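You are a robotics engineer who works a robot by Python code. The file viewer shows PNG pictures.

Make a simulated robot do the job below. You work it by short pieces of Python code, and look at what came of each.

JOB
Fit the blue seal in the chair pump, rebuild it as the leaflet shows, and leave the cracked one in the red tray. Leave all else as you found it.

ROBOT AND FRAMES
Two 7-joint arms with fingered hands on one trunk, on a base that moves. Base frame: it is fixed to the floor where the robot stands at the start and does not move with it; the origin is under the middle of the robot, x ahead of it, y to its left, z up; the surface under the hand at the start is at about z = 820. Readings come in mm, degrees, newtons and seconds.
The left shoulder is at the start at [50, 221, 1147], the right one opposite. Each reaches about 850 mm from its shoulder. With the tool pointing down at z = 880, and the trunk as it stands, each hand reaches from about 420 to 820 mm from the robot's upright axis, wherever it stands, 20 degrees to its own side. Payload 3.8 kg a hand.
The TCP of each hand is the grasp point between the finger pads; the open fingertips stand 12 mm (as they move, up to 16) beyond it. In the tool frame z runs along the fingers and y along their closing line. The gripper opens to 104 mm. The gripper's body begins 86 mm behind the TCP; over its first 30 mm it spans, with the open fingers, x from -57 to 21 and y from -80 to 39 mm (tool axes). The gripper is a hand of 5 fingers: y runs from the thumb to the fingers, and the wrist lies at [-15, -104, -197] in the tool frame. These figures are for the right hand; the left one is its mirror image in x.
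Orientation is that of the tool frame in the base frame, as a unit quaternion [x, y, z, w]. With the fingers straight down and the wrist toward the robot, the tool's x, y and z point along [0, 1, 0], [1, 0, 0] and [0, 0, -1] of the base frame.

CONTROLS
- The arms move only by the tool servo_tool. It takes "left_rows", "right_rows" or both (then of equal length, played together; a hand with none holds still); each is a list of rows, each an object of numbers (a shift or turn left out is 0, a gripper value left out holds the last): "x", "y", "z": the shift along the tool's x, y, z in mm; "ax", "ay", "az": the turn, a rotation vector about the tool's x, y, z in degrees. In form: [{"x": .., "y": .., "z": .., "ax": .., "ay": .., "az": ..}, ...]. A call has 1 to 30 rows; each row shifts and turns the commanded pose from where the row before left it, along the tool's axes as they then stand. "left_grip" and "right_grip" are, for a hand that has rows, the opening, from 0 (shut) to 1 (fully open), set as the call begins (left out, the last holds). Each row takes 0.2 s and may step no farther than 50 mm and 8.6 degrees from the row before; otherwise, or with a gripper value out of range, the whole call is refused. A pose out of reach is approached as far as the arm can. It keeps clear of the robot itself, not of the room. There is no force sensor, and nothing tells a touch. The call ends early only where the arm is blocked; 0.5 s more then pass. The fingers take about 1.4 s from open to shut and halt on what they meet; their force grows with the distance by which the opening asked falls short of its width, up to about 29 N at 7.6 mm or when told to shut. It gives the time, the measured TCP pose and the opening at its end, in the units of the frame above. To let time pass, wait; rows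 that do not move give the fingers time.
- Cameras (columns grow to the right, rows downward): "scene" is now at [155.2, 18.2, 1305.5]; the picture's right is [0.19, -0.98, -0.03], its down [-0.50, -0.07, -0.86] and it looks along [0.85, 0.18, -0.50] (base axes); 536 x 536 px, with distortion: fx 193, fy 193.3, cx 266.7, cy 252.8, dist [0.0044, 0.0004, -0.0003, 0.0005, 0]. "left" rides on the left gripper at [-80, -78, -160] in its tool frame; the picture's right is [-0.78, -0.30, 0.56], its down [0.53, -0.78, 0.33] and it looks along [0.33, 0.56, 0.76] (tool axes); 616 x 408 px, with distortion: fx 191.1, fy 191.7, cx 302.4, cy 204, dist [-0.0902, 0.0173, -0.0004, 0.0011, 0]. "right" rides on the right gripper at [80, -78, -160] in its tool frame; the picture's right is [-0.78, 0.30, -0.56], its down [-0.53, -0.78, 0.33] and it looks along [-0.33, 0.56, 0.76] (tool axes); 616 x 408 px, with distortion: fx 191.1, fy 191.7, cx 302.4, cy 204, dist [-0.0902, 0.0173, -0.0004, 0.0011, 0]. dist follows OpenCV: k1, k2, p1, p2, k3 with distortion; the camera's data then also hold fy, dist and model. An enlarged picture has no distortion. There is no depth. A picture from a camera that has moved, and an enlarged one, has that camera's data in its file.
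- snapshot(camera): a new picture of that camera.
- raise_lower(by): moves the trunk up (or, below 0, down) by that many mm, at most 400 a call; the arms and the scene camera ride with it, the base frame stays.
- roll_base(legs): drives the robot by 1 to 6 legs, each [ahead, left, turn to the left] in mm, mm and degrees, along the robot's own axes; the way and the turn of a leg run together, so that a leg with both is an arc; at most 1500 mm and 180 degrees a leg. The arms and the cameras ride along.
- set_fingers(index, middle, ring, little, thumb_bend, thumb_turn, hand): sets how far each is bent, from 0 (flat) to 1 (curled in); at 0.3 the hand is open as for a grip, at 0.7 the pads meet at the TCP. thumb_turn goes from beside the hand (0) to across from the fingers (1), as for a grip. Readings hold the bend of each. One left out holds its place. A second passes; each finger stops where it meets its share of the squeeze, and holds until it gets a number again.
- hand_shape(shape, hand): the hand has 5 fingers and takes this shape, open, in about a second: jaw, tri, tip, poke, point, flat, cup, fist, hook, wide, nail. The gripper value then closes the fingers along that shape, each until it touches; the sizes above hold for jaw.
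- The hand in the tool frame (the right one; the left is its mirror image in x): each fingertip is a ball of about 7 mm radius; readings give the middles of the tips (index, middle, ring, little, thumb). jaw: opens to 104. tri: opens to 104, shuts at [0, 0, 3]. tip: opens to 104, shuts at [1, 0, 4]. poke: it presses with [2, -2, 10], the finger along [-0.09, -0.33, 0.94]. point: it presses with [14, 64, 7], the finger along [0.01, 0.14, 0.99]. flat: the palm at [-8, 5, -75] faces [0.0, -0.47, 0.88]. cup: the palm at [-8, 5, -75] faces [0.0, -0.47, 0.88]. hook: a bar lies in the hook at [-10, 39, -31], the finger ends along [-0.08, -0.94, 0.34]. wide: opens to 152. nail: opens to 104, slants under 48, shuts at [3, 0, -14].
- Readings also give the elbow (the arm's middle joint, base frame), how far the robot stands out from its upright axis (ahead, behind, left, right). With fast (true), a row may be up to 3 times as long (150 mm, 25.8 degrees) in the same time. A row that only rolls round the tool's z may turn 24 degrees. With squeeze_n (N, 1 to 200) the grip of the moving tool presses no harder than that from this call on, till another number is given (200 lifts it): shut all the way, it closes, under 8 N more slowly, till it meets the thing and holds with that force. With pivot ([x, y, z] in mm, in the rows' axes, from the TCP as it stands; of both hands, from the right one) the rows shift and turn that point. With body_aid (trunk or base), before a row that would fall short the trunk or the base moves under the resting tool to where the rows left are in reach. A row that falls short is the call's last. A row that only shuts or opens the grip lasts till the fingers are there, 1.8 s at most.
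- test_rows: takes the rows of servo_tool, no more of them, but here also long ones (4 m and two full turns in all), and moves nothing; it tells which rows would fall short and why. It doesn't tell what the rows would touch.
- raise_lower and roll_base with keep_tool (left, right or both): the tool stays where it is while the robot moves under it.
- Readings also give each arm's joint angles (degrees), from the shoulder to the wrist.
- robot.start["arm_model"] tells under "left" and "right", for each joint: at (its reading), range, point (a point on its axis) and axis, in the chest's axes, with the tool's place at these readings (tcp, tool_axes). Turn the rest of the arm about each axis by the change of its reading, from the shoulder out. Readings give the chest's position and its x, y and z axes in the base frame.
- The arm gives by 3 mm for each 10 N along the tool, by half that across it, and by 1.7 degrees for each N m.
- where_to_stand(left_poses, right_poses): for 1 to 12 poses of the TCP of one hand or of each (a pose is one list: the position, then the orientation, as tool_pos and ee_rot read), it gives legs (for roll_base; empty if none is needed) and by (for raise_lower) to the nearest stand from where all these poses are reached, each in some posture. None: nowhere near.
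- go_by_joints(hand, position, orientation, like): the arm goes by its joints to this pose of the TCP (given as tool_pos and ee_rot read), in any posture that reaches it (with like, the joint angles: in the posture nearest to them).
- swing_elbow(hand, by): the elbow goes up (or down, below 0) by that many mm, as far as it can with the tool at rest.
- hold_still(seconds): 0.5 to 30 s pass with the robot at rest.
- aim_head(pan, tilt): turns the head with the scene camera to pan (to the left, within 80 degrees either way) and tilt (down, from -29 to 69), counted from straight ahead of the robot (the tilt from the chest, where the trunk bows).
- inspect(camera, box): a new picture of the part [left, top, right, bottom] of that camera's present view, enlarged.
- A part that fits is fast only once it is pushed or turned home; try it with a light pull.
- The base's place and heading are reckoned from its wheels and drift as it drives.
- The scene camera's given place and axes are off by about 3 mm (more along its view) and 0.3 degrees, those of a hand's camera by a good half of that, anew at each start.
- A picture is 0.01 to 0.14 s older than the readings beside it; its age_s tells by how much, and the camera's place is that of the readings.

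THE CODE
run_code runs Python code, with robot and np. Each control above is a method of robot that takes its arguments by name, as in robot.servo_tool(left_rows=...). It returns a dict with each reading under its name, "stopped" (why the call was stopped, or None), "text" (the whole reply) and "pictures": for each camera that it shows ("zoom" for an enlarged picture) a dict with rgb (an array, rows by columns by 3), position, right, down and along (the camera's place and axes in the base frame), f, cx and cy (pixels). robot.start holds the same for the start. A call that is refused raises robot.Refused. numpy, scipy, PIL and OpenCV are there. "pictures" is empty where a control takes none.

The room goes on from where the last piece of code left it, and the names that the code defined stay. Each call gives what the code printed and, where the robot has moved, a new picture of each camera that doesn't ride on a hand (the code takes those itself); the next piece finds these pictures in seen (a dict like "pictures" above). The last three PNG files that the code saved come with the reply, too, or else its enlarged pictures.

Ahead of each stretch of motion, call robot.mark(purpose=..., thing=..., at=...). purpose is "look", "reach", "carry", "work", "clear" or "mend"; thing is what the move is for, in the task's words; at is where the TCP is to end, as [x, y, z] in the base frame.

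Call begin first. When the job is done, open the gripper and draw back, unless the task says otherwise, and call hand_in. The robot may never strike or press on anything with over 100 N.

Request:
begin()

```text
The code runs in /workdir/runs/start0.
t: 0.0
left_tool_pos: [440.3, 402.1, 1056.2]
left_ee_rot: [0.707, 0.707, 0.0, 0.0]
left_gripper_width: 103.6
left_shape: jaw
left_bend: [0.3, 0.3, 0.3, 0.3, 0.3, 0.97]
left_fingertips: [[-6.3, 58.5, 2.5], [10.6, 58.7, 4.2], [28.1, 59.6, 0.2], [42.9, 57.2, -18.8], [0.4, -58.8, 2.1]]
left_joint angles: [13.6, 68.5, 26.5, 120.0, 70.8, -93.3, 18.9]
left_elbow: [86.4, 496.2, 1055.3]
right_tool_pos: [582.7, 8.1, 1020.2]
right_ee_rot: [0.707, 0.707, 0.0, 0.0]
right_gripper_width: 103.5
right_shape: jaw
right_bend: [0.3, 0.3, 0.3, 0.3, 0.3, 0.97]
right_fingertips: [[5.7, 57.8, 3.0], [-10.8, 58.7, 4.3], [-28.0, 58.9, 0.0], [-42.6, 56.3, -18.9], [0.4, -59.2, 2.2]]
right_joint angles: [91.4, 18.7, -70.3, 89.3, -130.9, 91.6, -117.3]
right_elbow: [335.0, -289.9, 1124.2]
trunk travel left (down, up): [-225.0, 231.0]
robot x, y, heading: [1.5, 2.6, -0.1]
stands out: [658.0, 316.0, 570.0, 360.0]
chest position: [11.2, -0.5, 1152.3]
chest axes: [[0.99, 0.0, -0.1411], [0.0, 1.0, -0.0001], [0.1411, 0.0001, 0.99]]
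head pan, tilt: [11.2, 22.3]
at 0 s; pictures: scene
```

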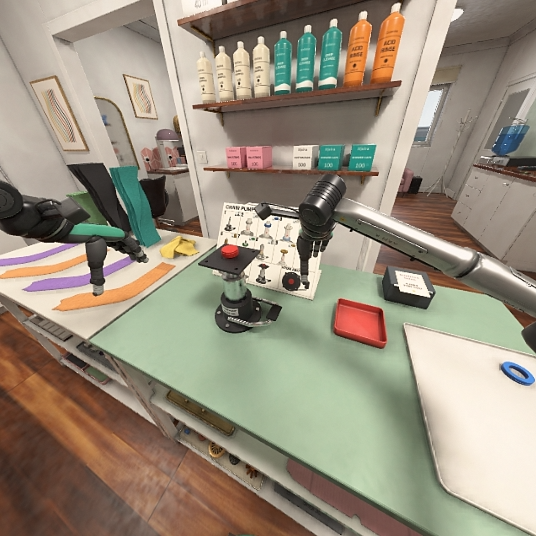

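```python
from PIL import Image
print(robot.start.keys())
print(robot.start['arm_model'])
r=robot.inspect(camera='scene',box=[210,190,330,310])
Image.fromarray(r['pictures']['zoom']['rgb']).save('a.png')
print(r['text'])
r=robot.inspect(camera='scene',box=[185,230,305,350])
Image.fromarray(r['pictures']['zoom']['rgb']).save('b.png')
r=robot.snapshot(camera='right')
Image.fromarray(r['pictures']['right']['rgb']).save('c.png')
print(r['text'])
```

```text
dict_keys(['stopped', 'text', 't', 'left_tool_pos', 'left_ee_rot', 'left_gripper_width', 'left_shape', 'left_bend', 'left_fingertips', 'left_joint angles', 'left_elbow', 'right_tool_pos', 'right_ee_rot', 'right_gripper_width', 'right_shape', 'right_bend', 'right_fingertips', 'right_joint angles', 'right_elbow', 'trunk travel left (down, up)', 'robot x, y, heading', 'stands out', 'chest position', 'chest axes', 'head pan, tilt', 'pictures', 'arm_model'])
{'left': {'at': [13.56, 68.47, 26.54, 120.05, 70.85, -93.33, 18.92], 'range': [[-66.0, 170.0], [-23.0, 147.0], [-147.0, 147.0], [2.0, 144.0], [-164.0, 164.0], [-115.0, 115.0], [-172.0, 172.0]], 'point': [[39.7, 152.0, 0.2], [39.7, 221.0, 0.3], [47.2, 302.5, -31.0], [87.7, 497.5, -85.7], [166.9, 489.7, -11.2], [306.4, 417.5, 147.1], [345.3, 417.5, 108.3]], 'axis': [[0.0, -1.0, -0.0001], [0.9721, 0.0, 0.2346], [-0.0861, -0.9303, 0.3566], [0.6297, -0.3282, -0.7041], [-0.6252, 0.3239, -0.7101], [-0.229, -0.9459, -0.2299], [-0.7085, 0.0, 0.7057]], 'slides': [False, False, False, False, False, False, False], 'tcp': [437.6, 402.5, -33.4], 'tool_axes': [[0.0001, 1.0, 0.0002], [0.99, -0.0002, 0.1411], [0.1411, 0.0001, -0.99]]}, 'right': {'at': [91.41, 18.73, -70.32, 89.35, -130.89, 91.56, -117.34], 'range': [[-66.0, 170.0], [-23.0, 147.0], [-147.0, 147.0], [2.0, 144.0], [-164.0, 164.0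], [-115.0, 115.0], [-172.0, 172.0]], 'point': [[39.7, -152.2, 0.2], [39.7, -221.2, 0.2], [122.6, -249.4, 2.3], [324.8, -288.6, 17.3], [384.7, -205.2, 54.0], [452.7, -7.2, 130.9], [491.6, -7.2, 92.0]], 'axis': [[0.0, -1.0, -0.0001], [0.0249, 0.0001, -0.9997], [0.9468, -0.3211, 0.0235], [-0.1316, -0.3191, 0.9385], [0.3046, 0.888, 0.3446], [-0.627, 0.4593, -0.6293], [0.7085, 0.0002, -0.7057]], 'slides': [False, False, False, False, False, False, False], 'tcp': [583.9, 7.9, -49.7], 'tool_axes': [[-0.0001, 1.0, 0.0002], [0.99, 0.0, 0.1411], [0.1411, 0.0002, -0.99]]}}
4.47 times; it has an f, cx and cy of its own
taken
at 0 s; pictures: a.png, b.png, c.png
```

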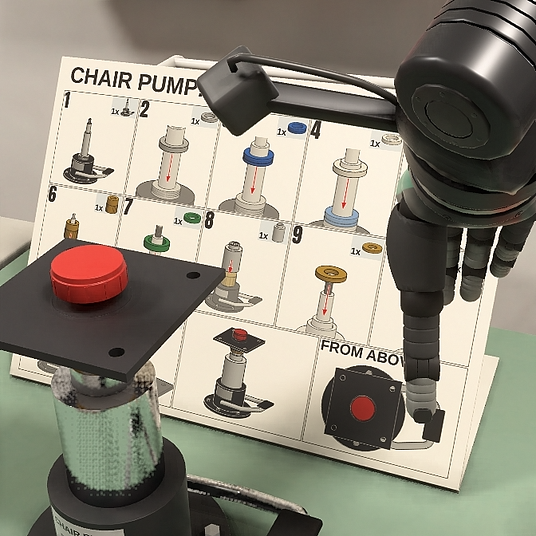

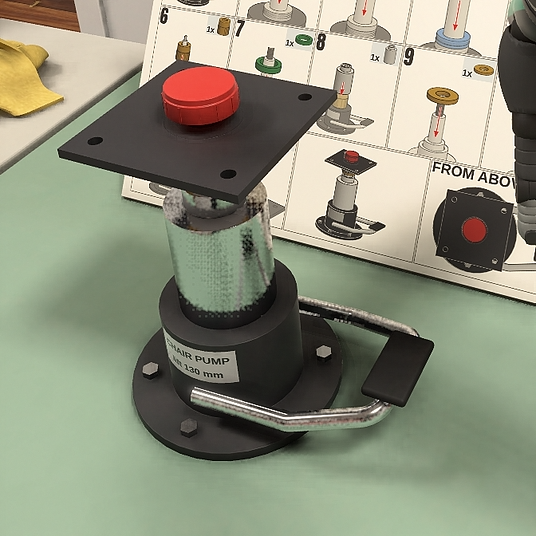

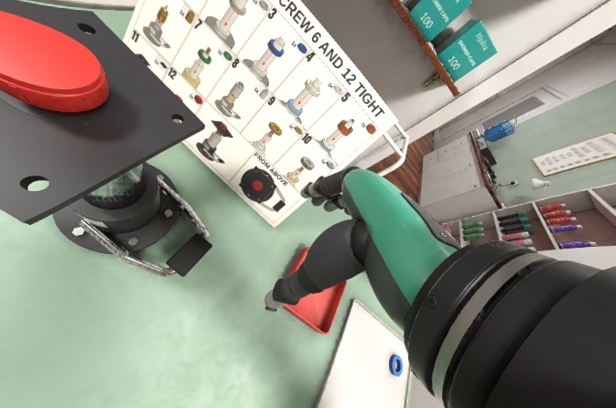

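```python
def z(cam,box,name):
    r=robot.inspect(camera=cam,box=box)
    p=r['pictures']['zoom']
    Image.fromarray(p['rgb']).save(name)
    return p
z('right',[120,0,270,110],'a.png')
z('right',[235,0,405,140],'b.png')
z('right',[170,80,350,230],'c.png');
```

```text
at 0 s; pictures: a.png, b.png, c.png
```

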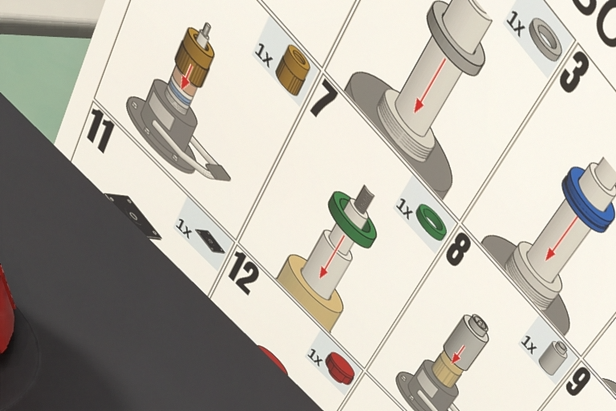

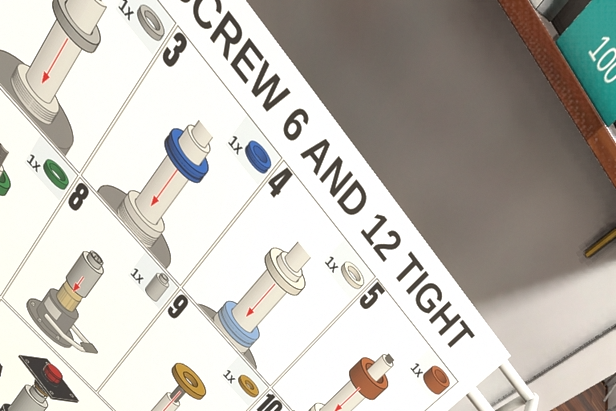

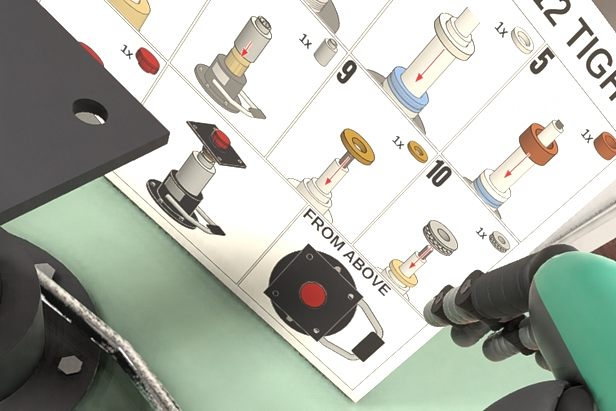

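```python
r=robot.snapshot(camera='left')
Image.fromarray(r['pictures']['left']['rgb']).save('a.png')
z('scene',[320,250,536,466],'b.png')
z('scene',[476,340,536,400],'c.png');
s0=robot.start['pictures']['scene']
print({k:v for k,v in s0.items() if k!='rgb'})
print({k:v for k,v in r['pictures']['left'].items() if k!='rgb'})
```

```text
{'position': array([ 155.2,   18.2, 1305.5]), 'right': array([ 0.1927, -0.9809, -0.0273]), 'down': array([-0.4986, -0.0739, -0.8637]), 'along': array([ 0.8452,  0.18  , -0.5033]), 'f': 193.0, 'cx': 266.7, 'cy': 252.8, 'fy': 193.3, 'dist': array([ 0.0044,  0.0004, -0.0003,  0.0005,  0.    ]), 'model': 'radial', 'age_s': 0.103}
{'position': array([ 361.1,  322.1, 1217.4]), 'right': array([-0.2956, -0.7761, -0.5569]), 'down': array([-0.7767,  0.5347, -0.3329]), 'along': array([ 0.5562,  0.3341, -0.7609]), 'f': 191.1, 'cx': 302.4, 'cy': 204.0, 'fy': 191.7, 'dist': array([-0.0902,  0.0173, -0.0004,  0.0011,  0.    ]), 'model': 'radial', 'age_s': 0.094}
at 0 s; pictures: a.png, b.png, c.png
```

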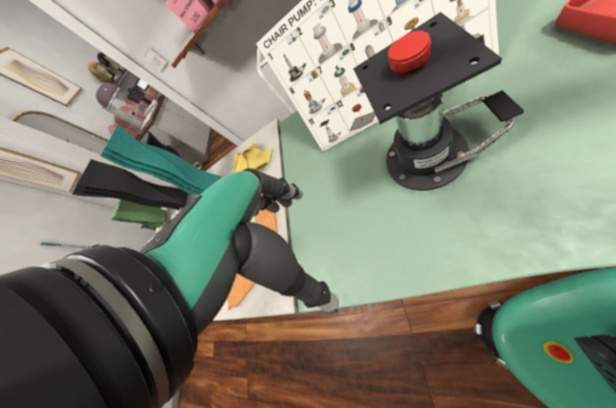

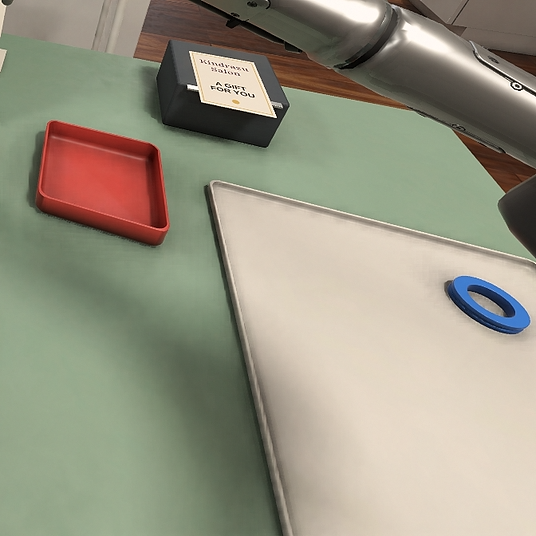

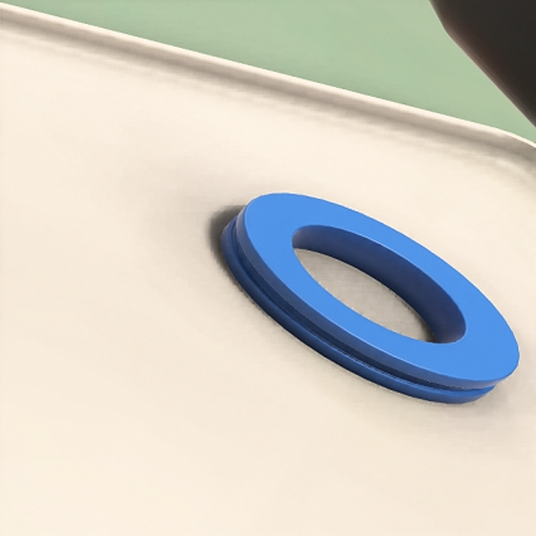

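```python
import cv2, pickle
from scipy.spatial.transform import Rotation as R
from scipy.optimize import least_squares
from PIL import ImageDraw
np.set_printoptions(precision=1,suppress=True,linewidth=150)
def Kd(p):
    K=np.array([[p['f'],0,p['cx']],[0,p.get('fy',p['f']),p['cy']],[0,0,1.]])
    d=np.array(p['dist'],float) if 'dist' in p and p['dist'] is not None else np.zeros(5)
    return K,d
def Rc(p): return np.array([p['right'],p['down'],p['along']],float)
def ray(p,u,v):
    K,d=Kd(p)
    n=cv2.undistortPointsIter(np.array([[[u,v]]],float),K,d,None,None,(3,100,1e-9))[0,0]
    w=Rc(p).T@np.array([n[0],n[1],1.]); return np.array(p['position'],float),w/np.linalg.norm(w)
def proj(p,X):
    K,d=Kd(p); X=np.atleast_2d(np.array(X,float))
    Y=(X-p['position'])@Rc(p).T
    o,_=cv2.projectPoints(Y,np.zeros(3),np.zeros(3),K,d); return o[:,0,:]
def hit(p,u,v,zz):
    o,w=ray(p,u,v); return o+w*(zz-o[2])/w[2]
def tri(*obs):
    A=np.zeros((3,3));b=np.zeros(3);rs=[]
    for p,u,v in obs:
        o,w=ray(p,u,v);M=np.eye(3)-np.outer(w,w);A+=M;b+=M@o;rs.append((o,M))
    X=np.linalg.solve(A,b); return X,np.array([np.linalg.norm(M@(X-o)) for o,M in rs])
def snap(cam,name=None):
    p=robot.snapshot(camera=cam)['pictures'][cam]
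    if name: Image.fromarray(p['rgb']).save(name)
    return p
S0=snap('scene');L0=snap('left');R0=snap('right')
zs=z('scene',[190,230,280,320],'a.png')
zl=z('left',[340,0,540,200],'b.png')
zr=z('right',[0,0,240,290],'c.png')
for p in (zs,zl,zr): print({k:v for k,v in p.items() if k!='rgb'},p['rgb'].shape)
```

```text
{'position': array([ 155.2,   18.2, 1305.5]), 'right': array([ 0.2, -1. , -0. ]), 'down': array([-0.5, -0.1, -0.9]), 'along': array([ 0.8,  0.2, -0.5]), 'f': 1149.3, 'cx': 456.9, 'cy': 135.9, 'age_s': 0.103} (536, 536, 3)
{'position': array([ 361.1,  322.1, 1217.4]), 'right': array([-0.3, -0.8, -0.6]), 'down': array([-0.8,  0.5, -0.3]), 'along': array([ 0.6,  0.3, -0.8]), 'f': 349.8, 'cx': 28.9, 'cy': 417.9, 'age_s': 0.094} (411, 616, 3)
{'position': array([ 505.1,   87.9, 1179.5]), 'right': array([ 0.3, -0.8,  0.6]), 'down': array([-0.8, -0.5, -0.3]), 'along': array([ 0.6, -0.3, -0.8]), 'f': 239.7, 'cx': 440.5, 'cy': 289.3, 'age_s': 0.083} (411, 616, 3)
at 0 s; pictures: a.png, b.png, c.png
```

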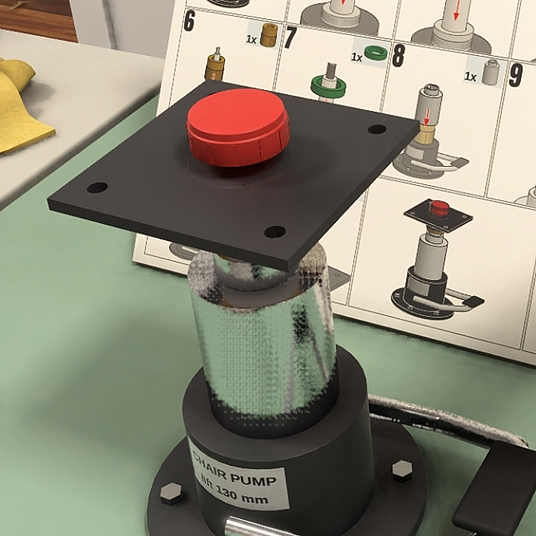

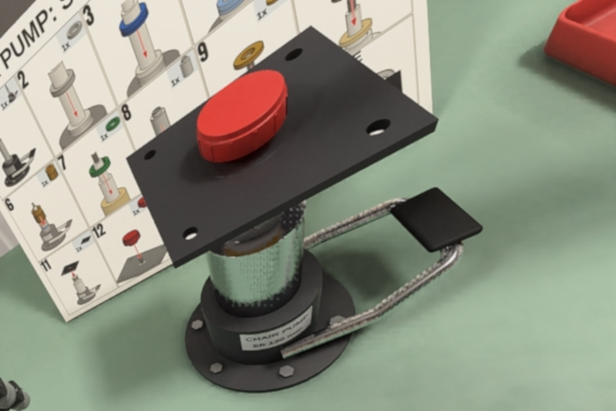

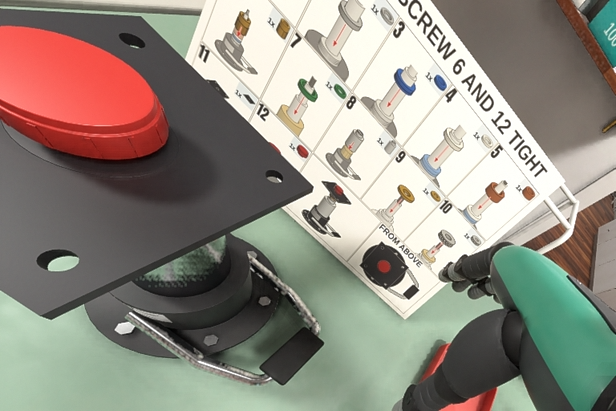

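```python
print('hole A',tri((zs,97,187),(zl,191,233)))
print('hole B',tri((zs,275,232),(zl,378,127),(zr,58,261)))
print('hole C',tri((zs,377,129),(zl,294,54),(zr,274,176)))
print('hole D',tri((zl,150,155),(zr,132,41)))
print('cor A',tri((zs,48,199),(zl,174,261)))
print('cor B',tri((zs,292,262),(zl,438,119),(zr,48,308)))
print('cor C',tri((zs,420,122),(zl,311,27),(zr,313,183)))
print('cor D',tri((zs,200,80),(zl,127,159),(zr,142,15)))
print('cap top',tri((zs,237,114),(zl,242,104)))
print('bolt',tri((zs,171,491),(zl,216,368)))
print('bolt',tri((zs,402,468),(zr,264,301)))
for nm,uv in dict(seal=(517,372),tray=(360,322),matTL=(404,323),matBL=(440,488),tabL=(91,341),tabF=(460,536-1),lf1=(313,300)).items(): print(nm,hit(S0,*uv,820))
```

```text
hole A (array([ 533.6,  258. , 1041.5]), array([0.5, 0.5]))
hole B (array([ 518. ,  171.5, 1038.7]), array([1.4, 1.8, 2.2]))
hole C (array([ 603.3,  151.2, 1040.5]), array([1.2, 1.1, 1.9]))
hole D (array([ 624.2,  237.2, 1040. ]), array([0.8, 0.8]))
cor A (array([ 523. ,  275. , 1041.3]), array([1.2, 1.2]))
cor B (array([ 502.5,  160.1, 1037.4]), array([1.9, 3. , 4.1]))
cor C (array([ 614.7,  134.1, 1040. ]), array([1.8, 2. , 3.6]))
cor D (array([ 640.3,  250. , 1040. ]), array([4.2, 2.3, 3.6]))
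cap top (array([ 566.4,  203.7, 1063.7]), array([0.3, 0.3]))
bolt (array([550.7, 263.7, 838. ]), array([1.3, 1.3]))
bolt (array([593.2, 149.3, 829.7]), array([1., 1.]))
seal [ 514.2 -493.1  820. ]
tray [ 602.3 -169.8  820. ]
matTL [ 620.8 -296.7  820. ]
matBL [ 284.2 -223.   820. ]
tabL [402.3 595.7 820. ]
tabF [ 242.5 -226.   820. ]
lf1 [673.7 -31.1 820. ]
at 0 s; pictures: none, as the robot has not moved
```

```python
zl1=z('left',[255,0,375,150],'a.png')
zs1=z('scene',[215,200,275,260],'b.png')
zs2=z('scene',[250,235,325,305],'c.png')
```

```text
at 0 s; pictures: a.png, b.png, c.png
```

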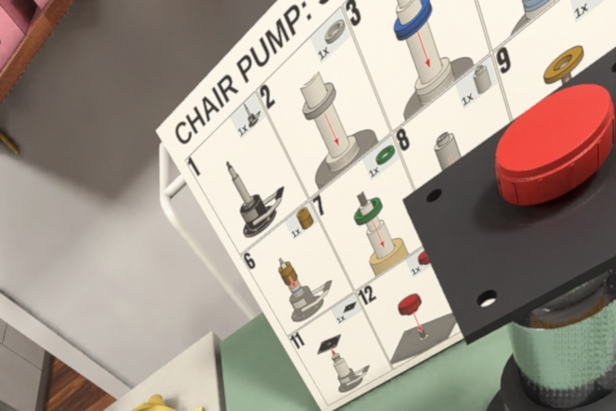

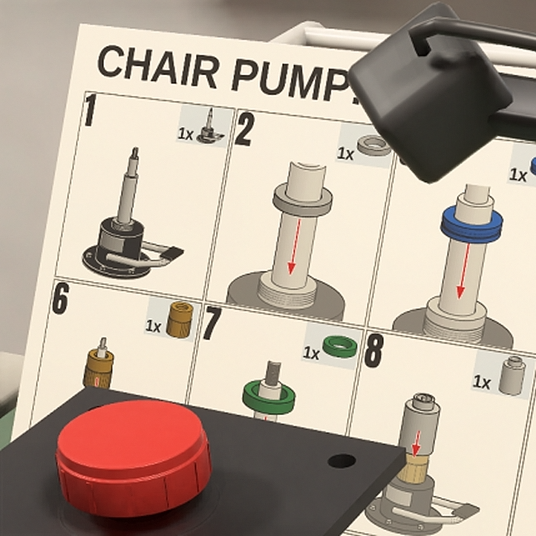

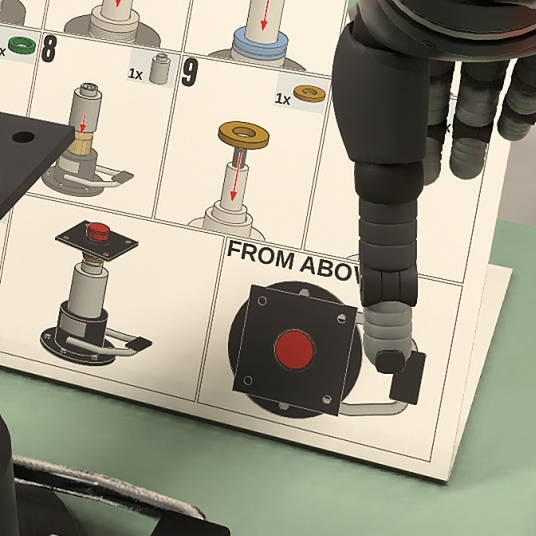

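```python
# leaflet corners
TL=tri((zs1,78,24),(zl1,157,129))[0]; BR=tri((zs2,447,481),(zr,405,319))[0]; BL=tri((zs,132,262),(zl,66,321))[0]
print(TL,BR,BL)
eu=(BR-BL);W=np.linalg.norm(eu);eu/=W
ev=BL-TL;ev-=eu*(ev@eu);H=np.linalg.norm(ev);ev/=H
print(W,H,eu,ev)
def rect(cam,p0,u0,u1,v0,v1,sc):
    us=np.arange(u0,u1,1/sc);vs=np.arange(v0,v1,1/sc)
    U,V=np.meshgrid(us,vs);X=TL+U[...,None]*eu+V[...,None]*ev
    c=proj(p0,[X[0,0],X[0,-1],X[-1,0],X[-1,-1]])
    h,w=p0['rgb'].shape[:2]
    box=[int(max(0,c[:,0].min())),int(max(0,c[:,1].min())),int(min(w,c[:,0].max())),int(min(h,c[:,1].max()))]
    p=robot.inspect(camera=cam,box=box)['pictures']['zoom']
    uv=proj(p,X.reshape(-1,3)).reshape(X.shape[0],X.shape[1],2).astype(np.float32)
    return cv2.remap(p['rgb'],uv[...,0],uv[...,1],cv2.INTER_CUBIC)
rows=[]
for j in range(3):
    row=[]
    for i in range(5):
        row.append(rect('right',R0,i*W/5,i*W/5+W/5,j*H/3,j*H/3+H/3,4)[:int(H/3*4),:int(W/5*4)])
    rows.append(np.hstack(row))
Image.fromarray(np.vstack(rows)).save('a.png')
```

```text
[ 880.4  343.2 1092.7] [675.1 -29.  818.4] [746.3 377.1 834.8]
412.5873572863461 292.66123264672206 [-0.2 -1.  -0. ] [-0.5  0.1 -0.9]
at 0 s; pictures: a.png
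```

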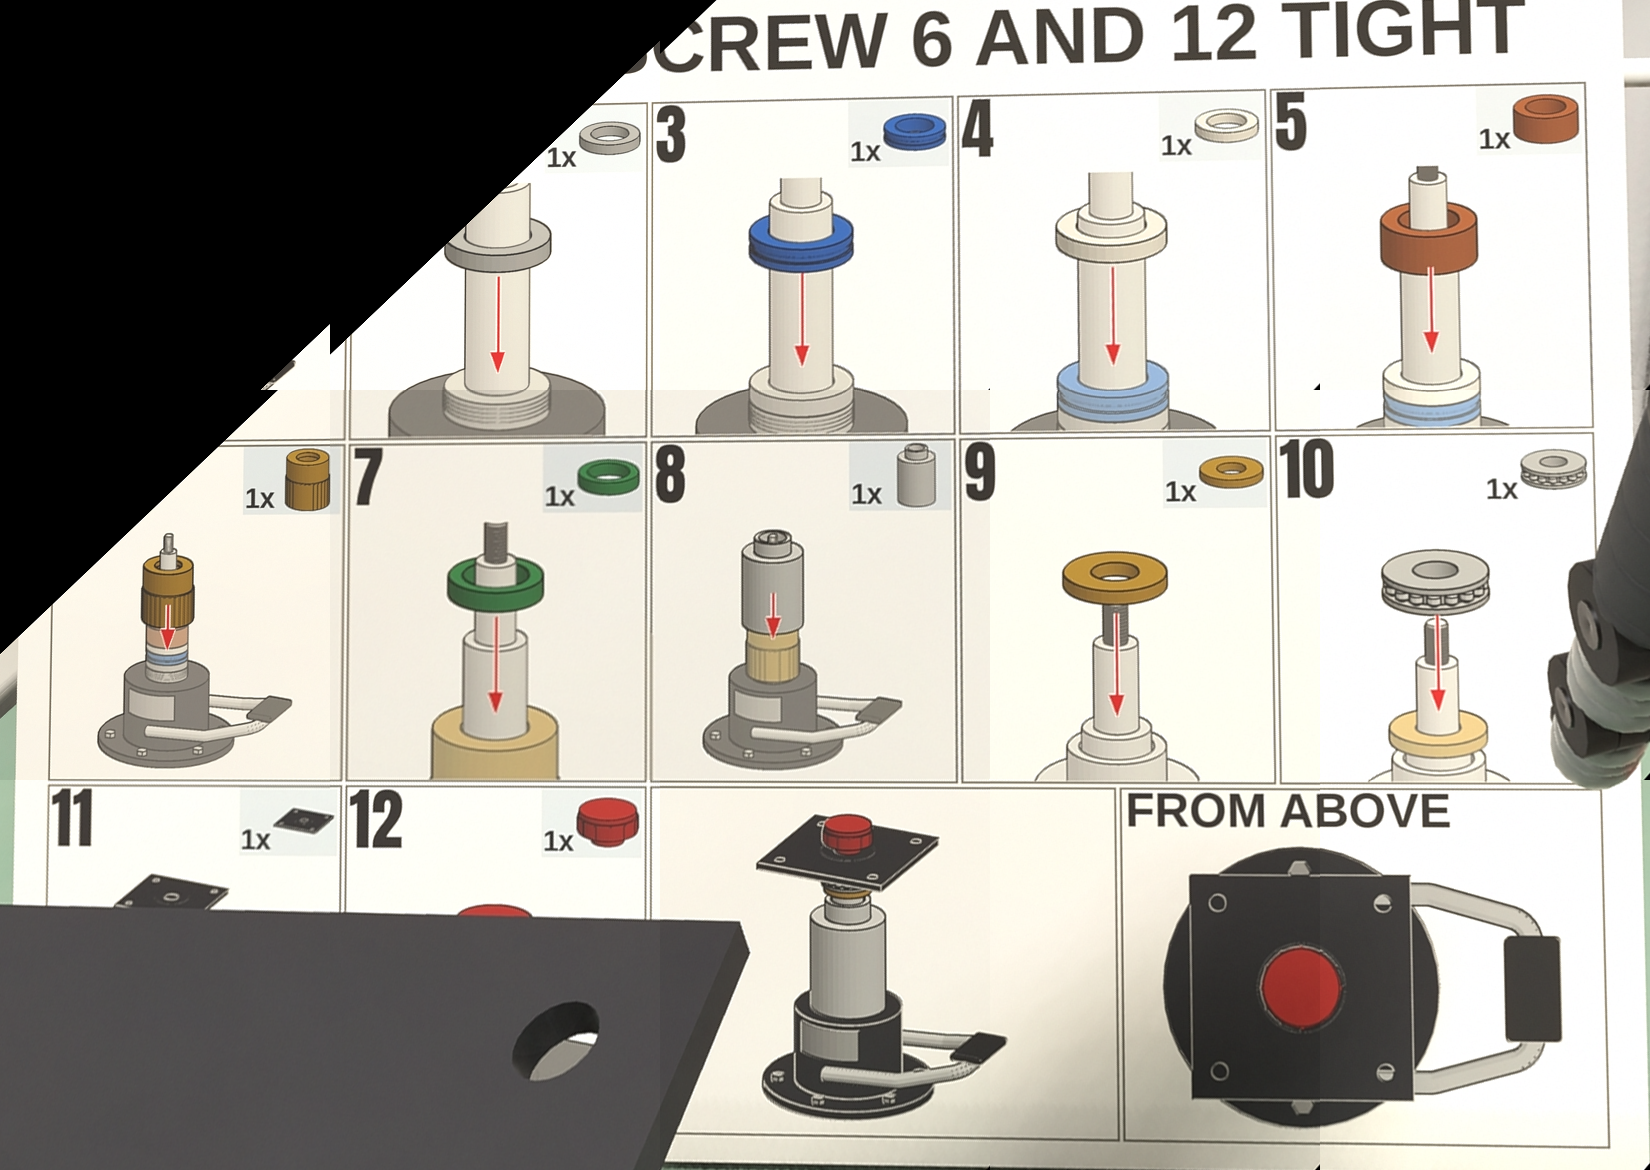

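```python
def circ(c,r,n=72):
    t=np.linspace(0,2*np.pi,n+1); return np.array(c,float)+np.c_[r*np.cos(t),r*np.sin(t),0*t]
def over(p,curves,name,sc=2,pts=()):
    im=Image.fromarray(p['rgb']); im=im.resize((im.width*sc,im.height*sc),Image.BICUBIC); d=ImageDraw.Draw(im)
    cols=['yellow','cyan','magenta','lime','orange','white']
    for i,c in enumerate(curves):
        uv=(proj(p,c)+.5)*sc-.5; d.line([tuple(x) for x in uv],fill=cols[i%6],width=1)
    for X in pts:
        u,v=(proj(p,X)[0]+.5)*sc-.5; d.ellipse([u-2,v-2,u+2,v+2],outline='red')
    im.save(name)
A=np.array([569,204.])
cs=[circ([*A,1063],23),circ([*A,1046],24),circ([*A,985],33),circ([*A,892],33),circ([*A,892],48),circ([*A,830],48),circ([*A,830],75)]
zs3=robot.inspect(camera='scene',box=[190,235,290,340])['pictures']['zoom']
over(zs3,cs,'a.png');over(zl,cs,'b.png')
im=np.hstack([rect('scene',S0,0,90,20,120,8),rect('left',L0,0,90,190,290,8)])
Image.fromarray(im).save('c.png')
```

```text
at 0 s; pictures: a.png, b.png, c.png
```

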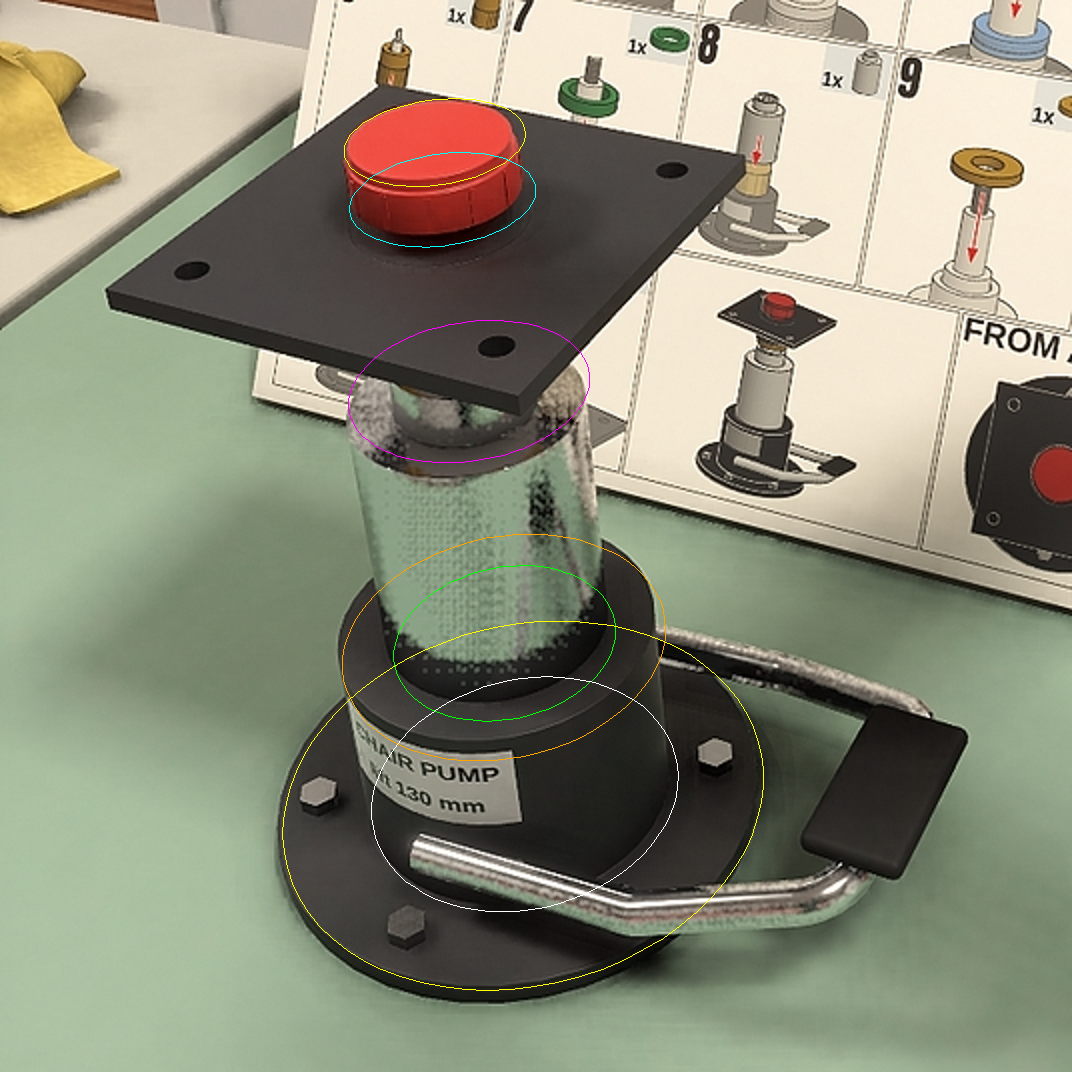

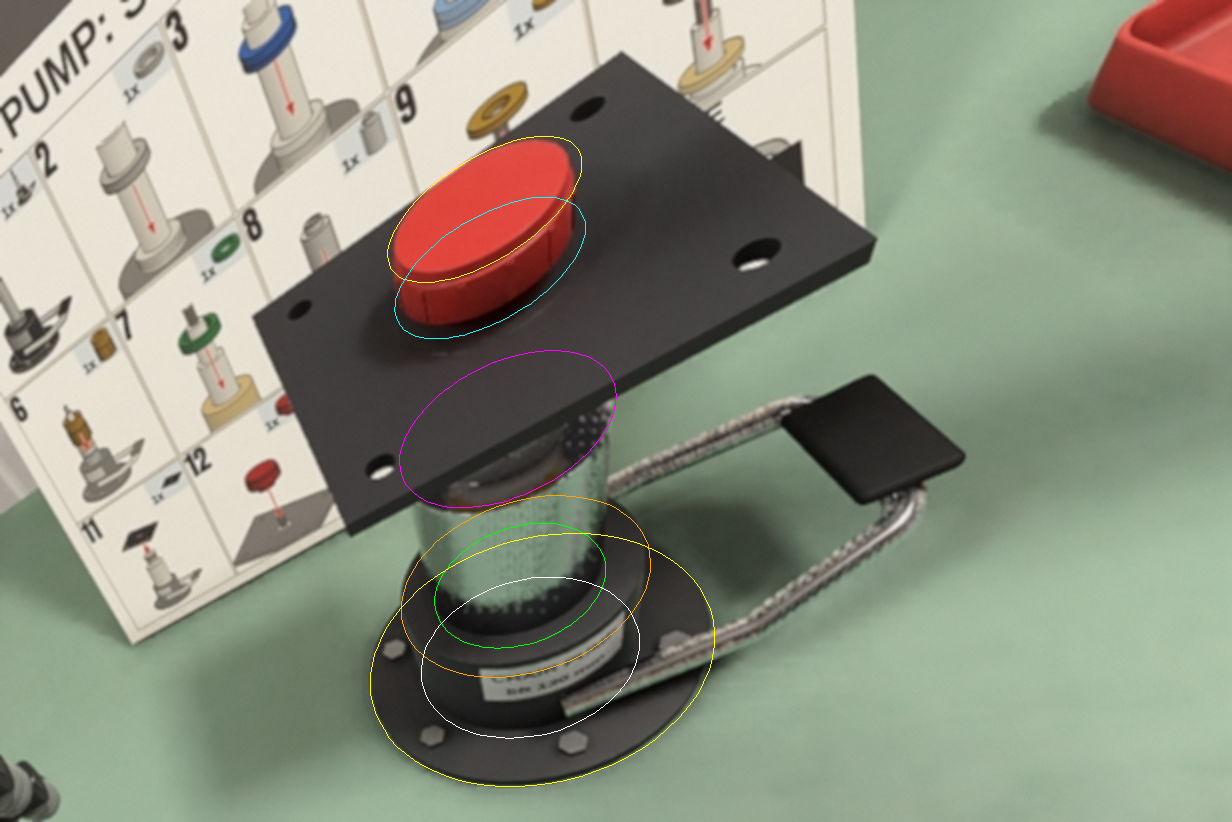

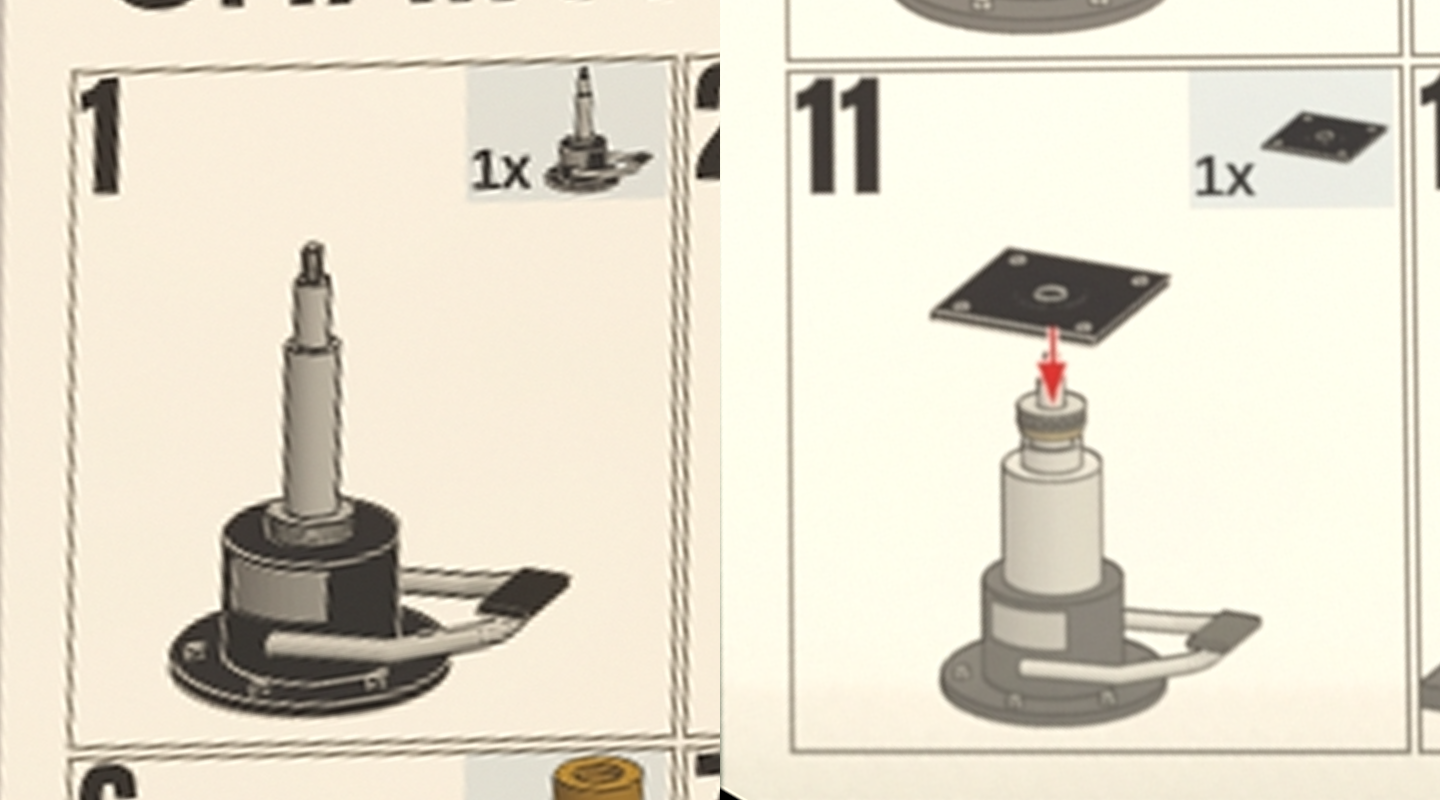

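```python
R_def=np.array([[0,1,0],[1,0,0],[0,0,-1.]]).T
def ori(yaw,tilt=0,pitch=0):
    # yaw about vertical (CCW), tilt>0: index side up (about tool y), pitch about tool x
    return R.from_euler('z',yaw,degrees=True).as_matrix()@R_def@R.from_euler('y',tilt,degrees=True).as_matrix()@R.from_euler('x',pitch,degrees=True).as_matrix()
print('up in tool',ori(0,30).T@[0,0,1.]*100)
def rows_from(p,Rm,poses):
    rows=[]
    for q,Q in poses:
        d=Rm.T@(np.array(q,float)-p); w=R.from_matrix(Rm.T@Q).as_rotvec(degrees=True)
        rows.append(dict(zip(['x','y','z','ax','ay','az'],[round(float(a),4) for a in (*d,*w)])))
        p,Rm=np.array(q,float),Q
    return rows
last=robot.start
def meas(r=None,h='right'):
    r=r or last
    return np.array(r[h+'_tool_pos'],float),R.from_quat(r[h+'_ee_rot']).as_matrix()
cmd=meas()
for sg in (1,-1):
    poses=[([583,8,1110],ori(0)),([569,204,1110],ori(0)),([569,204,1063],ori(0))]+[([569,204,1063],ori(sg*a)) for a in range(15,300,15)]
    t=robot.test_rows(right_rows=rows_from(*cmd,poses)); print(sg,t)
```

```text
up in tool [ 50.    0.  -86.6]
1 {'stopped': None, 'text': 'right hand would fall short: row 7, 8, 9, 10, 11, 12, 13, 14, 15, 16, 17, 18, 19, 20, 21, 22 (row 7: joint 7 at its end (1 is at the shoulder); short by 0.0 mm and 7.0 degrees; no clear posture reaches the last pose from here; it does with the base 141.0 mm ahead and 141.0 to the left; with body_aid the robot looks for a place from which the rows are in reach)\nright fingertips at the last pose, as now bent (base frame): [[589.0, 149.0, 1061.0], [573.0, 144.0, 1060.0], [557.0, 140.0, 1064.0], [542.0, 138.0, 1083.0], [553.0, 261.0, 1062.0]]', 'right hand would fall short': 'row 7, 8, 9, 10, 11, 12, 13, 14, 15, 16, 17, 18, 19, 20, 21, 22 (row 7: joint 7 at its end (1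 is at the shoulder); short by 0.0 mm and 7.0 degrees; no clear posture reaches the last pose from here; it does with the base 141.0 mm ahead and 141.0 to the left; with body_aid the robot looks for a place from which the rows are in reach)', 'right fingertips at the last pose, as now bent (base frame)': [[589.0, 149.0, 1061.0], [573.0, 144.0, 1060.0], [557.0, 140.0, 1064.0], [542.0, 138.0, 1083.0], [553.0, 261.0, 1062.0]], 'pictures': {}}
-1 {'stopped': None, 'text': 'right hand would fall short: row 4, 5, 6, 7, 8, 9, 10, 11, 12, 13, 14, 15, 16, 17, 18, 19, 20, 21, 22 (row 4: joint 2 at its end (1 is at the shoulder); short by 0.0 mm and 7.0 degrees; another posture of the arm reaches the last pose; with body_aid the robot looks for a place from which the rows are in reach)\nright fingertips at the last pose, as now bent (base frame): [[578.0, 261.0, 1061.0], [594.0, 258.0, 1060.0], [611.0, 254.0, 1064.0], [625.0, 248.0, 1083.0], [553.0, 147.0, 1062.0]]', 'right hand would fall short': 'row 4, 5, 6, 7, 8, 9, 10, 11, 12, 13, 14, 15, 16, 17, 18, 19, 20, 21, 22 (row 4: joint 2 at its end (1 is at the shoulder); short by 0.0 mm and 7.0 degrees; another posture of the arm reaches the last pose; with body_aid the robot looks for a place from which the rows are in reach)', 'right fingertips at the last pose, as now bent (base frame)': [[578.0, 261.0, 1061.0], [594.0, 258.0, 1060.0], [611.0, 254.0, 1064.0], [625.0, 248.0, 1083.0], [553.0, 147.0, 1062.0]], 'pictures': {}}
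at 0 s; pictures: scene
```

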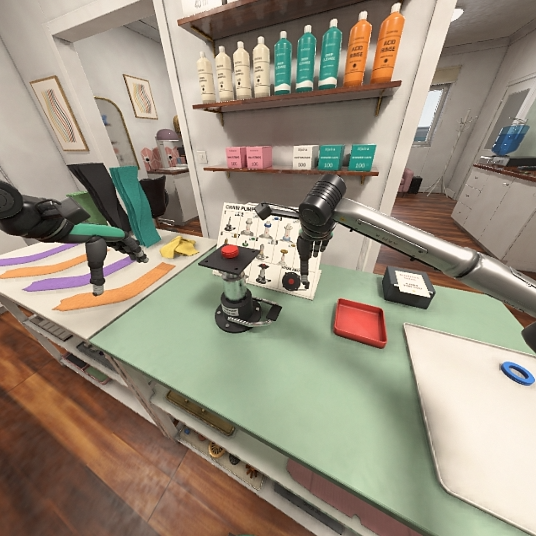

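```python
AM=robot.start['arm_model']
def rotm(a,t):
    K=np.array([[0,-a[2],a[1]],[a[2],0,-a[0]],[-a[1],a[0],0]]); return np.eye(3)+np.sin(t)*K+(1-np.cos(t))*K@K
ARM={h:dict(at=np.array(m['at']),rng=np.array(m['range']),pt=np.array(m['point']),ax=np.array([np.array(a)/np.linalg.norm(a) for a in m['axis']]),tcp=np.array(m['tcp']),T=R.from_matrix(np.array(m['tool_axes']).T).as_matrix()) for h,m in AM.items()}
def chest(r=None):
    r=r or last; return np.array(r['chest position'],float),np.array(r['chest axes'],float).T
def fk(h,q,ch=None,full=False):
    m=ARM[h];cp,cR=ch or chest(); Rm=cR.copy();t=cp.copy();P=[];Ax=[]
    for i in range(7):
        P.append(Rm@m['pt'][i]+t);Ax.append(Rm@m['ax'][i])
        Q=rotm(m['ax'][i],np.radians(q[i]-m['at'][i])); t=t+Rm@(m['pt'][i]-Q@m['pt'][i]); Rm=Rm@Q
    p=Rm@m['tcp']+t; T=Rm@m['T']
    return (p,T,np.array(P),np.array(Ax)) if full else (p,T)
print(fk('right',last['right_joint angles'])[0],fk('left',last['left_joint angles'])[0])
def ik(h,p,T,q0,ch=None,margin=3,center=0.0,it=60):
    q=np.array(q0,float);rg=ARM[h]['rng'];lo=rg[:,0]+margin;hi=rg[:,1]-margin
    for k in range(it):
        pp,TT,P,Ax=fk(h,q,ch,True)
        e=np.r_[(np.array(p)-pp)/200,R.from_matrix(T@TT.T).as_rotvec()]
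        if np.linalg.norm(e)<1e-4 and (k>15 or center==0): break
        J=np.vstack([np.cross(Ax,pp-P).T/200,Ax.T])
        free=np.ones(7,bool)
        g=-center*((q-(lo+hi)/2)/((hi-lo)/2))**5 if k<it-10 else np.zeros(7)
        for _ in range(4):
            Jf=J*free; Ji=Jf.T@np.linalg.inv(Jf@Jf.T+1e-3*np.eye(6))
            dq=Ji@e+((np.eye(7)-Ji@Jf)@(g*free))
            dq=np.degrees(dq); s=np.abs(dq).max(); dq*=min(1,15/max(s,1e-9))
            bad=((q<=lo+1e-6)&(dq<0))|((q>=hi-1e-6)&(dq>0))
            if not (bad&free).any(): break
            free&=~bad
        q=np.clip(q+dq*free,lo,hi)
    pp,TT=fk(h,q,ch)
    return q,np.linalg.norm(np.array(p)-pp),np.degrees(np.linalg.norm(R.from_matrix(T@TT.T).as_rotvec()))
def flip(q):
    q=np.array(q,float).copy(); q[4]=(q[4]+360)%360-180; q[5]*=-1; q[6]=(q[6]+360)%360-180; return q
def yawrange(h,p,tilt,y0,q0,ch=None,pitch=0,verbose=False):
    q,e,a=ik(h,p,ori(y0,tilt,pitch),q0,ch,center=.3)
    if e>1 or a>1: return None
    out=[];qs=q
    for sg in (-1,1):
        q=qs;y=y0
        while abs(y-y0)<360:
            q2,e,a=ik(h,p,ori(y+sg*8,tilt,pitch),q,ch,center=.3,it=30)
            if e>1 or a>1: break
            q=q2;y+=sg*8
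        out.append((y,q.round()))
    return out
cp,cR=chest()
qr=np.array(last['right_joint angles']);ql=np.array(last['left_joint angles'])
for dz in (0,100,200):
  for dx,dy in ((0,0),(0,200),(0,400)):
    ch=(cp+[dx,dy,dz],cR)
    print(dz,dy,'R',yawrange('right',[569,204,1063],0,30,flip(qr),ch))
  print(dz,'L',yawrange('left',[569,204,1063],0,0,ql,(cp+[0,0,dz],cR)))
```

```text
[ 582.3    7.4 1020.7] [ 440.   402.4 1057.6]
0 0 R [(-2, array([113., -20., -90.,  45.,  70., -82.,  69.])), (78, array([104., -17., -70.,  30.,  96., -73., -32.]))]
0 200 R [(-90, array([ 124.,  -20., -131.,   33.,  116., -112.,  127.])), (126, array([ 105.,   -5.,  -67.,   19.,  109., -109.,  -92.]))]
0 400 R [(-122, array([ 131.,    4., -143.,   51.,  127., -112.,  145.])), (134, array([ 119.,   16., -131.,   31.,  161., -112., -120.]))]
0 L [(-128, array([ 112.,   24., -101.,   36.,  137., -112., -107.])), (120, array([ 131.,    7., -139.,   53.,  122., -112.,  144.]))]
100 0 R [(-2, array([ 99., -18., -88.,  51.,  54., -80.,  74.])), (86, array([ 94., -18., -70.,  28.,  95., -69., -46.]))]
100 200 R [(-98, array([ 109.,  -20., -121.,   29.,  102., -112.,  138.])), (134, array([  97.,  -10.,  -68.,   11.,  103., -107., -108.]))]
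100 400 R [(-146, array([ 116.,    3., -144.,   39.,  135., -112.,  165.])), (150, array([ 108.,   12., -129.,   27.,  152., -112., -138.]))]
100 L [(-152, array([ 110.,   11., -141.,   26.,  161., -112., -143.])), (144, array([ 116.,    5., -141.,   41.,  130., -112.,  164.]))]
200 0 R [(-2, array([ 84., -19., -86.,  47.,  38., -75.,  74.])), (86, array([ 88., -20., -86.,  21., 109., -59., -55.]))]
200 200 R [(-98, array([  89.,  -20.,  -90.,   23.,   60., -111.,  138.])), (126, array([  84.,   -1.,  -68.,   27.,  100.,  -94., -100.]))]
200 400 R [(-154, array([ 101.,   -0., -144.,   25.,  135., -109.,  169.])), (150, array([  90.,    9.,  -90.,   14.,  111., -112., -142.]))]
200 L [(-152, array([  92.,    8., -104.,   12.,  123., -112., -146.])), (152, array([ 102.,    3., -139.,   29.,  129., -108.,  169.]))]
at 0 s; pictures: none, as the robot has not moved
```

```python
def short(o): return None if o is None else [(a,list(b.astype(int))) for a,b in o]
def sh(o): return None if o is None else (o[0][0],o[1][0])
print('left tilt -28')
for zz in (920,950,1080): print(zz,sh(yawrange('left',[569,204,zz],-28,0,ql)))
for xy in [(450,330),(450,500),(560,500),(680,480),(680,350),(420,150),(420,0),(500,-50),(602,-170)]:
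    print(xy,[sh(yawrange('left',[*xy,832],t,y0,ql)) for t,y0 in ((0,0),(-28,0),(0,-40),(-28,-40))])
print('right tilt 28')
for q0 in (qr,flip(qr)):
  for P_ in ([569,204,920],[569,204,1080],[602,-170,835],[514,-493,832]):
    print(P_,[sh(yawrange('right',P_,28,y0,q0)) for y0 in (-40,0,30)])
for nm,uv in dict(a=(91,341),b=(160,289),c=(215,247),d=(270,446),e=(180,394)).items(): print(nm,hit(S0,*uv,820))
```

```text
left tilt -28
920 (-80, 96)
950 (-80, 96)
1080 (-80, 104)
(450, 330) [(-200, 120), (-256, 136), (-200, 120), (-256, 136)]
(450, 500) [(-160, 168), (-56, 200), (-160, 168), (-56, 200)]
(560, 500) [(-64, 136), (-16, 160), (-64, 136), None]
(680, 480) [(-16, 72), None, None, None]
(680, 350) [(-48, 88), (-8, 120), (-48, 88), None]
(420, 150) [(-232, 88), (-296, 112), (-232, 88), (-296, 112)]
(420, 0) [(-240, 96), (-328, 88), (-240, 96), (-328, 88)]
(500, -50) [(-160, 104), (-96, 80), (-160, 104), (-96, 80)]
(602, -170) [(-72, 8), (-40, 48), (-72, 8), (-40, 48)]
right tilt 28
[569, 204, 920] [(-48, 40), (-48, 40), (-50, 38)]
[569, 204, 1080] [(-48, 40), (-48, 40), (-42, 38)]
[602, -170, 835] [(-144, 16), (-144, 16), None]
[514, -493, 832] [(-184, -24), None, None]
[569, 204, 920] [(-48, 56), (-48, 56), (-50, 54)]
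[569, 204, 1080] [(-48, 56), (-48, 56), (-42, 54)]
[602, -170, 835] [(-128, 64), (-128, 64), (-122, 62)]
[514, -493, 832] [(-184, 32), (-184, 32), (-186, 30)]
a [402.3 595.7 820. ]
b [637.3 547.2 820. ]
c [990.2 477.8 820. ]
d [280.5  50.3 820. ]
e [326.5 263.4 820. ]
at 0 s; pictures: none, as the robot has not moved
```

```python
CAM={'left':dict(p=np.array([-80,-78,-160.])),'right':dict(p=np.array([80,-78,-160.]))}
for h,P_ in (('left',L0),('right',R0)):
    p,T=meas(robot.start,h); CAM[h]['R']=Rc(P_)@T; print(h,T.T@(P_['position']-p))
def vcam(h,p,T):
    d={k:v for k,v in (L0 if h=='left' else R0).items() if k!='rgb'}
    M=CAM[h]['R']@T.T; d.update(position=np.array(p)+T@CAM[h]['p'],right=M[0],down=M[1],along=M[2]); return d
for P_,y,t in [((590,-120,1050),10,28),((590,-120,1020),10,45),((590,-110,1000),0,45),((600,-110,1000),0,55),((600,-110,1000),10,55)]:
    c=vcam('right',P_,ori(y,t)); q,e,a=ik('right',P_,ori(y,t),qr,center=.3)
    print(P_,y,t,c['position'],proj(c,[[569,204,1075],[569,204,1000],[569,204,910]]).ravel(),q,round(e,1),round(a,1))
def slerp(T0,T1,s): return T0@R.from_rotvec(s*R.from_matrix(T0.T@T1).as_rotvec()).as_matrix()
from scipy.interpolate import PchipInterpolator
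def plan(way,v=42,w=7.5,acc=16,vend=None,nmin=1):
    """way: list of [x,y,z,yaw,tilt,(pitch)] incl. start. Rounded corners, eased timing. returns list of states"""
    W=np.array([list(a)+[0]*(6-len(a)) for a in way],float)
    pts=[W[0]]
    for i in range(1,len(W)-1):
        a,b,c=W[i-1],W[i],W[i+1]
        la=max(np.linalg.norm((b-a)[:3]),1e-6);lc=max(np.linalg.norm((c-b)[:3]),1e-6)
        r=min(RB,la*.45,lc*.45)
        p0=b+(a-b)*r/la;p2=b+(c-b)*r/lc
        for s in np.linspace(0,1,9): pts.append((1-s)**2*p0+2*s*(1-s)*b+s*s*p2)
    pts.append(W[-1]);pts=np.array(pts)
    d=np.diff(pts,axis=0); L=np.maximum(np.linalg.norm(d[:,:3],axis=1),np.linalg.norm(d[:,3:],axis=1)*v/w)
    S=np.r_[0,np.cumsum(L+1e-9)];tot=S[-1]
    n=nmin
    while True:
        k=np.arange(n); st=np.minimum(np.minimum((k+.6)*acc,(n-k-.4)*(vend or acc)),v)
        if st.sum()>=tot: break
        n+=1
    s=np.cumsum(st)*tot/st.sum()
    return [np.array([np.interp(x,S,pts[:,j]) for j in range(6)]) for x in s]
RB=25
def pose(s): return np.array(s[:3],float),ori(*s[3:6])
ST={'left':np.array([*robot.start['left_tool_pos'],0,0,0.]),'right':np.array([*robot.start['right_tool_pos'],0,0,0.])}
def mkrows(h,states): return rows_from(*pose(ST[h]),[pose(s) for s in states])
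def test(h,states):
    t=robot.test_rows(**{h+'_rows':mkrows(h,states)}); return t['text'].split('\n')[0]
sl=plan([ST['left'],[470,350,1105,-25,0],[569,204,1105,-100,0]])
print(len(sl),test('left',sl))
print(test('left',sl[1::2]+[np.array([569,204,1063,a,0,0]) for a in range(-100,135,15)]))
sr=plan([ST['right'],[590,-110,1010,0,45]])
print(len(sr),test('right',sr))
```

```text
left [ -80.   -79.2 -161.2]
right [  79.8  -77.6 -159.3]
(590, -120, 1050) 10 28 [ 514.  -138.  1228.8] [ 67.3 117.2 109.  161.  140.2 194.5] [  93.7   52.5  -73.    95.7  -91.9   58.5 -137.8] 0.0 0.0
(590, -120, 1020) 10 45 [ 523.  -189.3 1189.7] [104.4 156.7 140.8 189.3 172.7 217.3] [  70.8   52.9  -53.5   93.9  -85.4   52.4 -144.9] 0.0 0.0
(590, -110, 1000) 0 45 [ 512.  -166.6 1169.7] [ 56.5 173.  109.  208.  150.6 236.2] [  78.5   58.   -68.9  102.   -97.1   40.7 -123.5] 0.0 0.0
(600, -110, 1000) 0 55 [ 522.  -195.2 1157.3] [ 89.4 204.6 133.6 231.7 172.8 255.1] [  67.1   56.2  -58.1   98.3  -89.    36.4 -131.6] 0.0 0.0
(600, -110, 1000) 10 55 [ 538.  -207.4 1157.3] [117.8 178.5 154.4 207.  188.1 232.4] [  57.7   45.7  -40.    89.1  -83.9   52.4 -150.6] 0.0 0.0
16 every row is in reach
every row is in reach
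9 every row is in reach
at 0 s; pictures: scene
```

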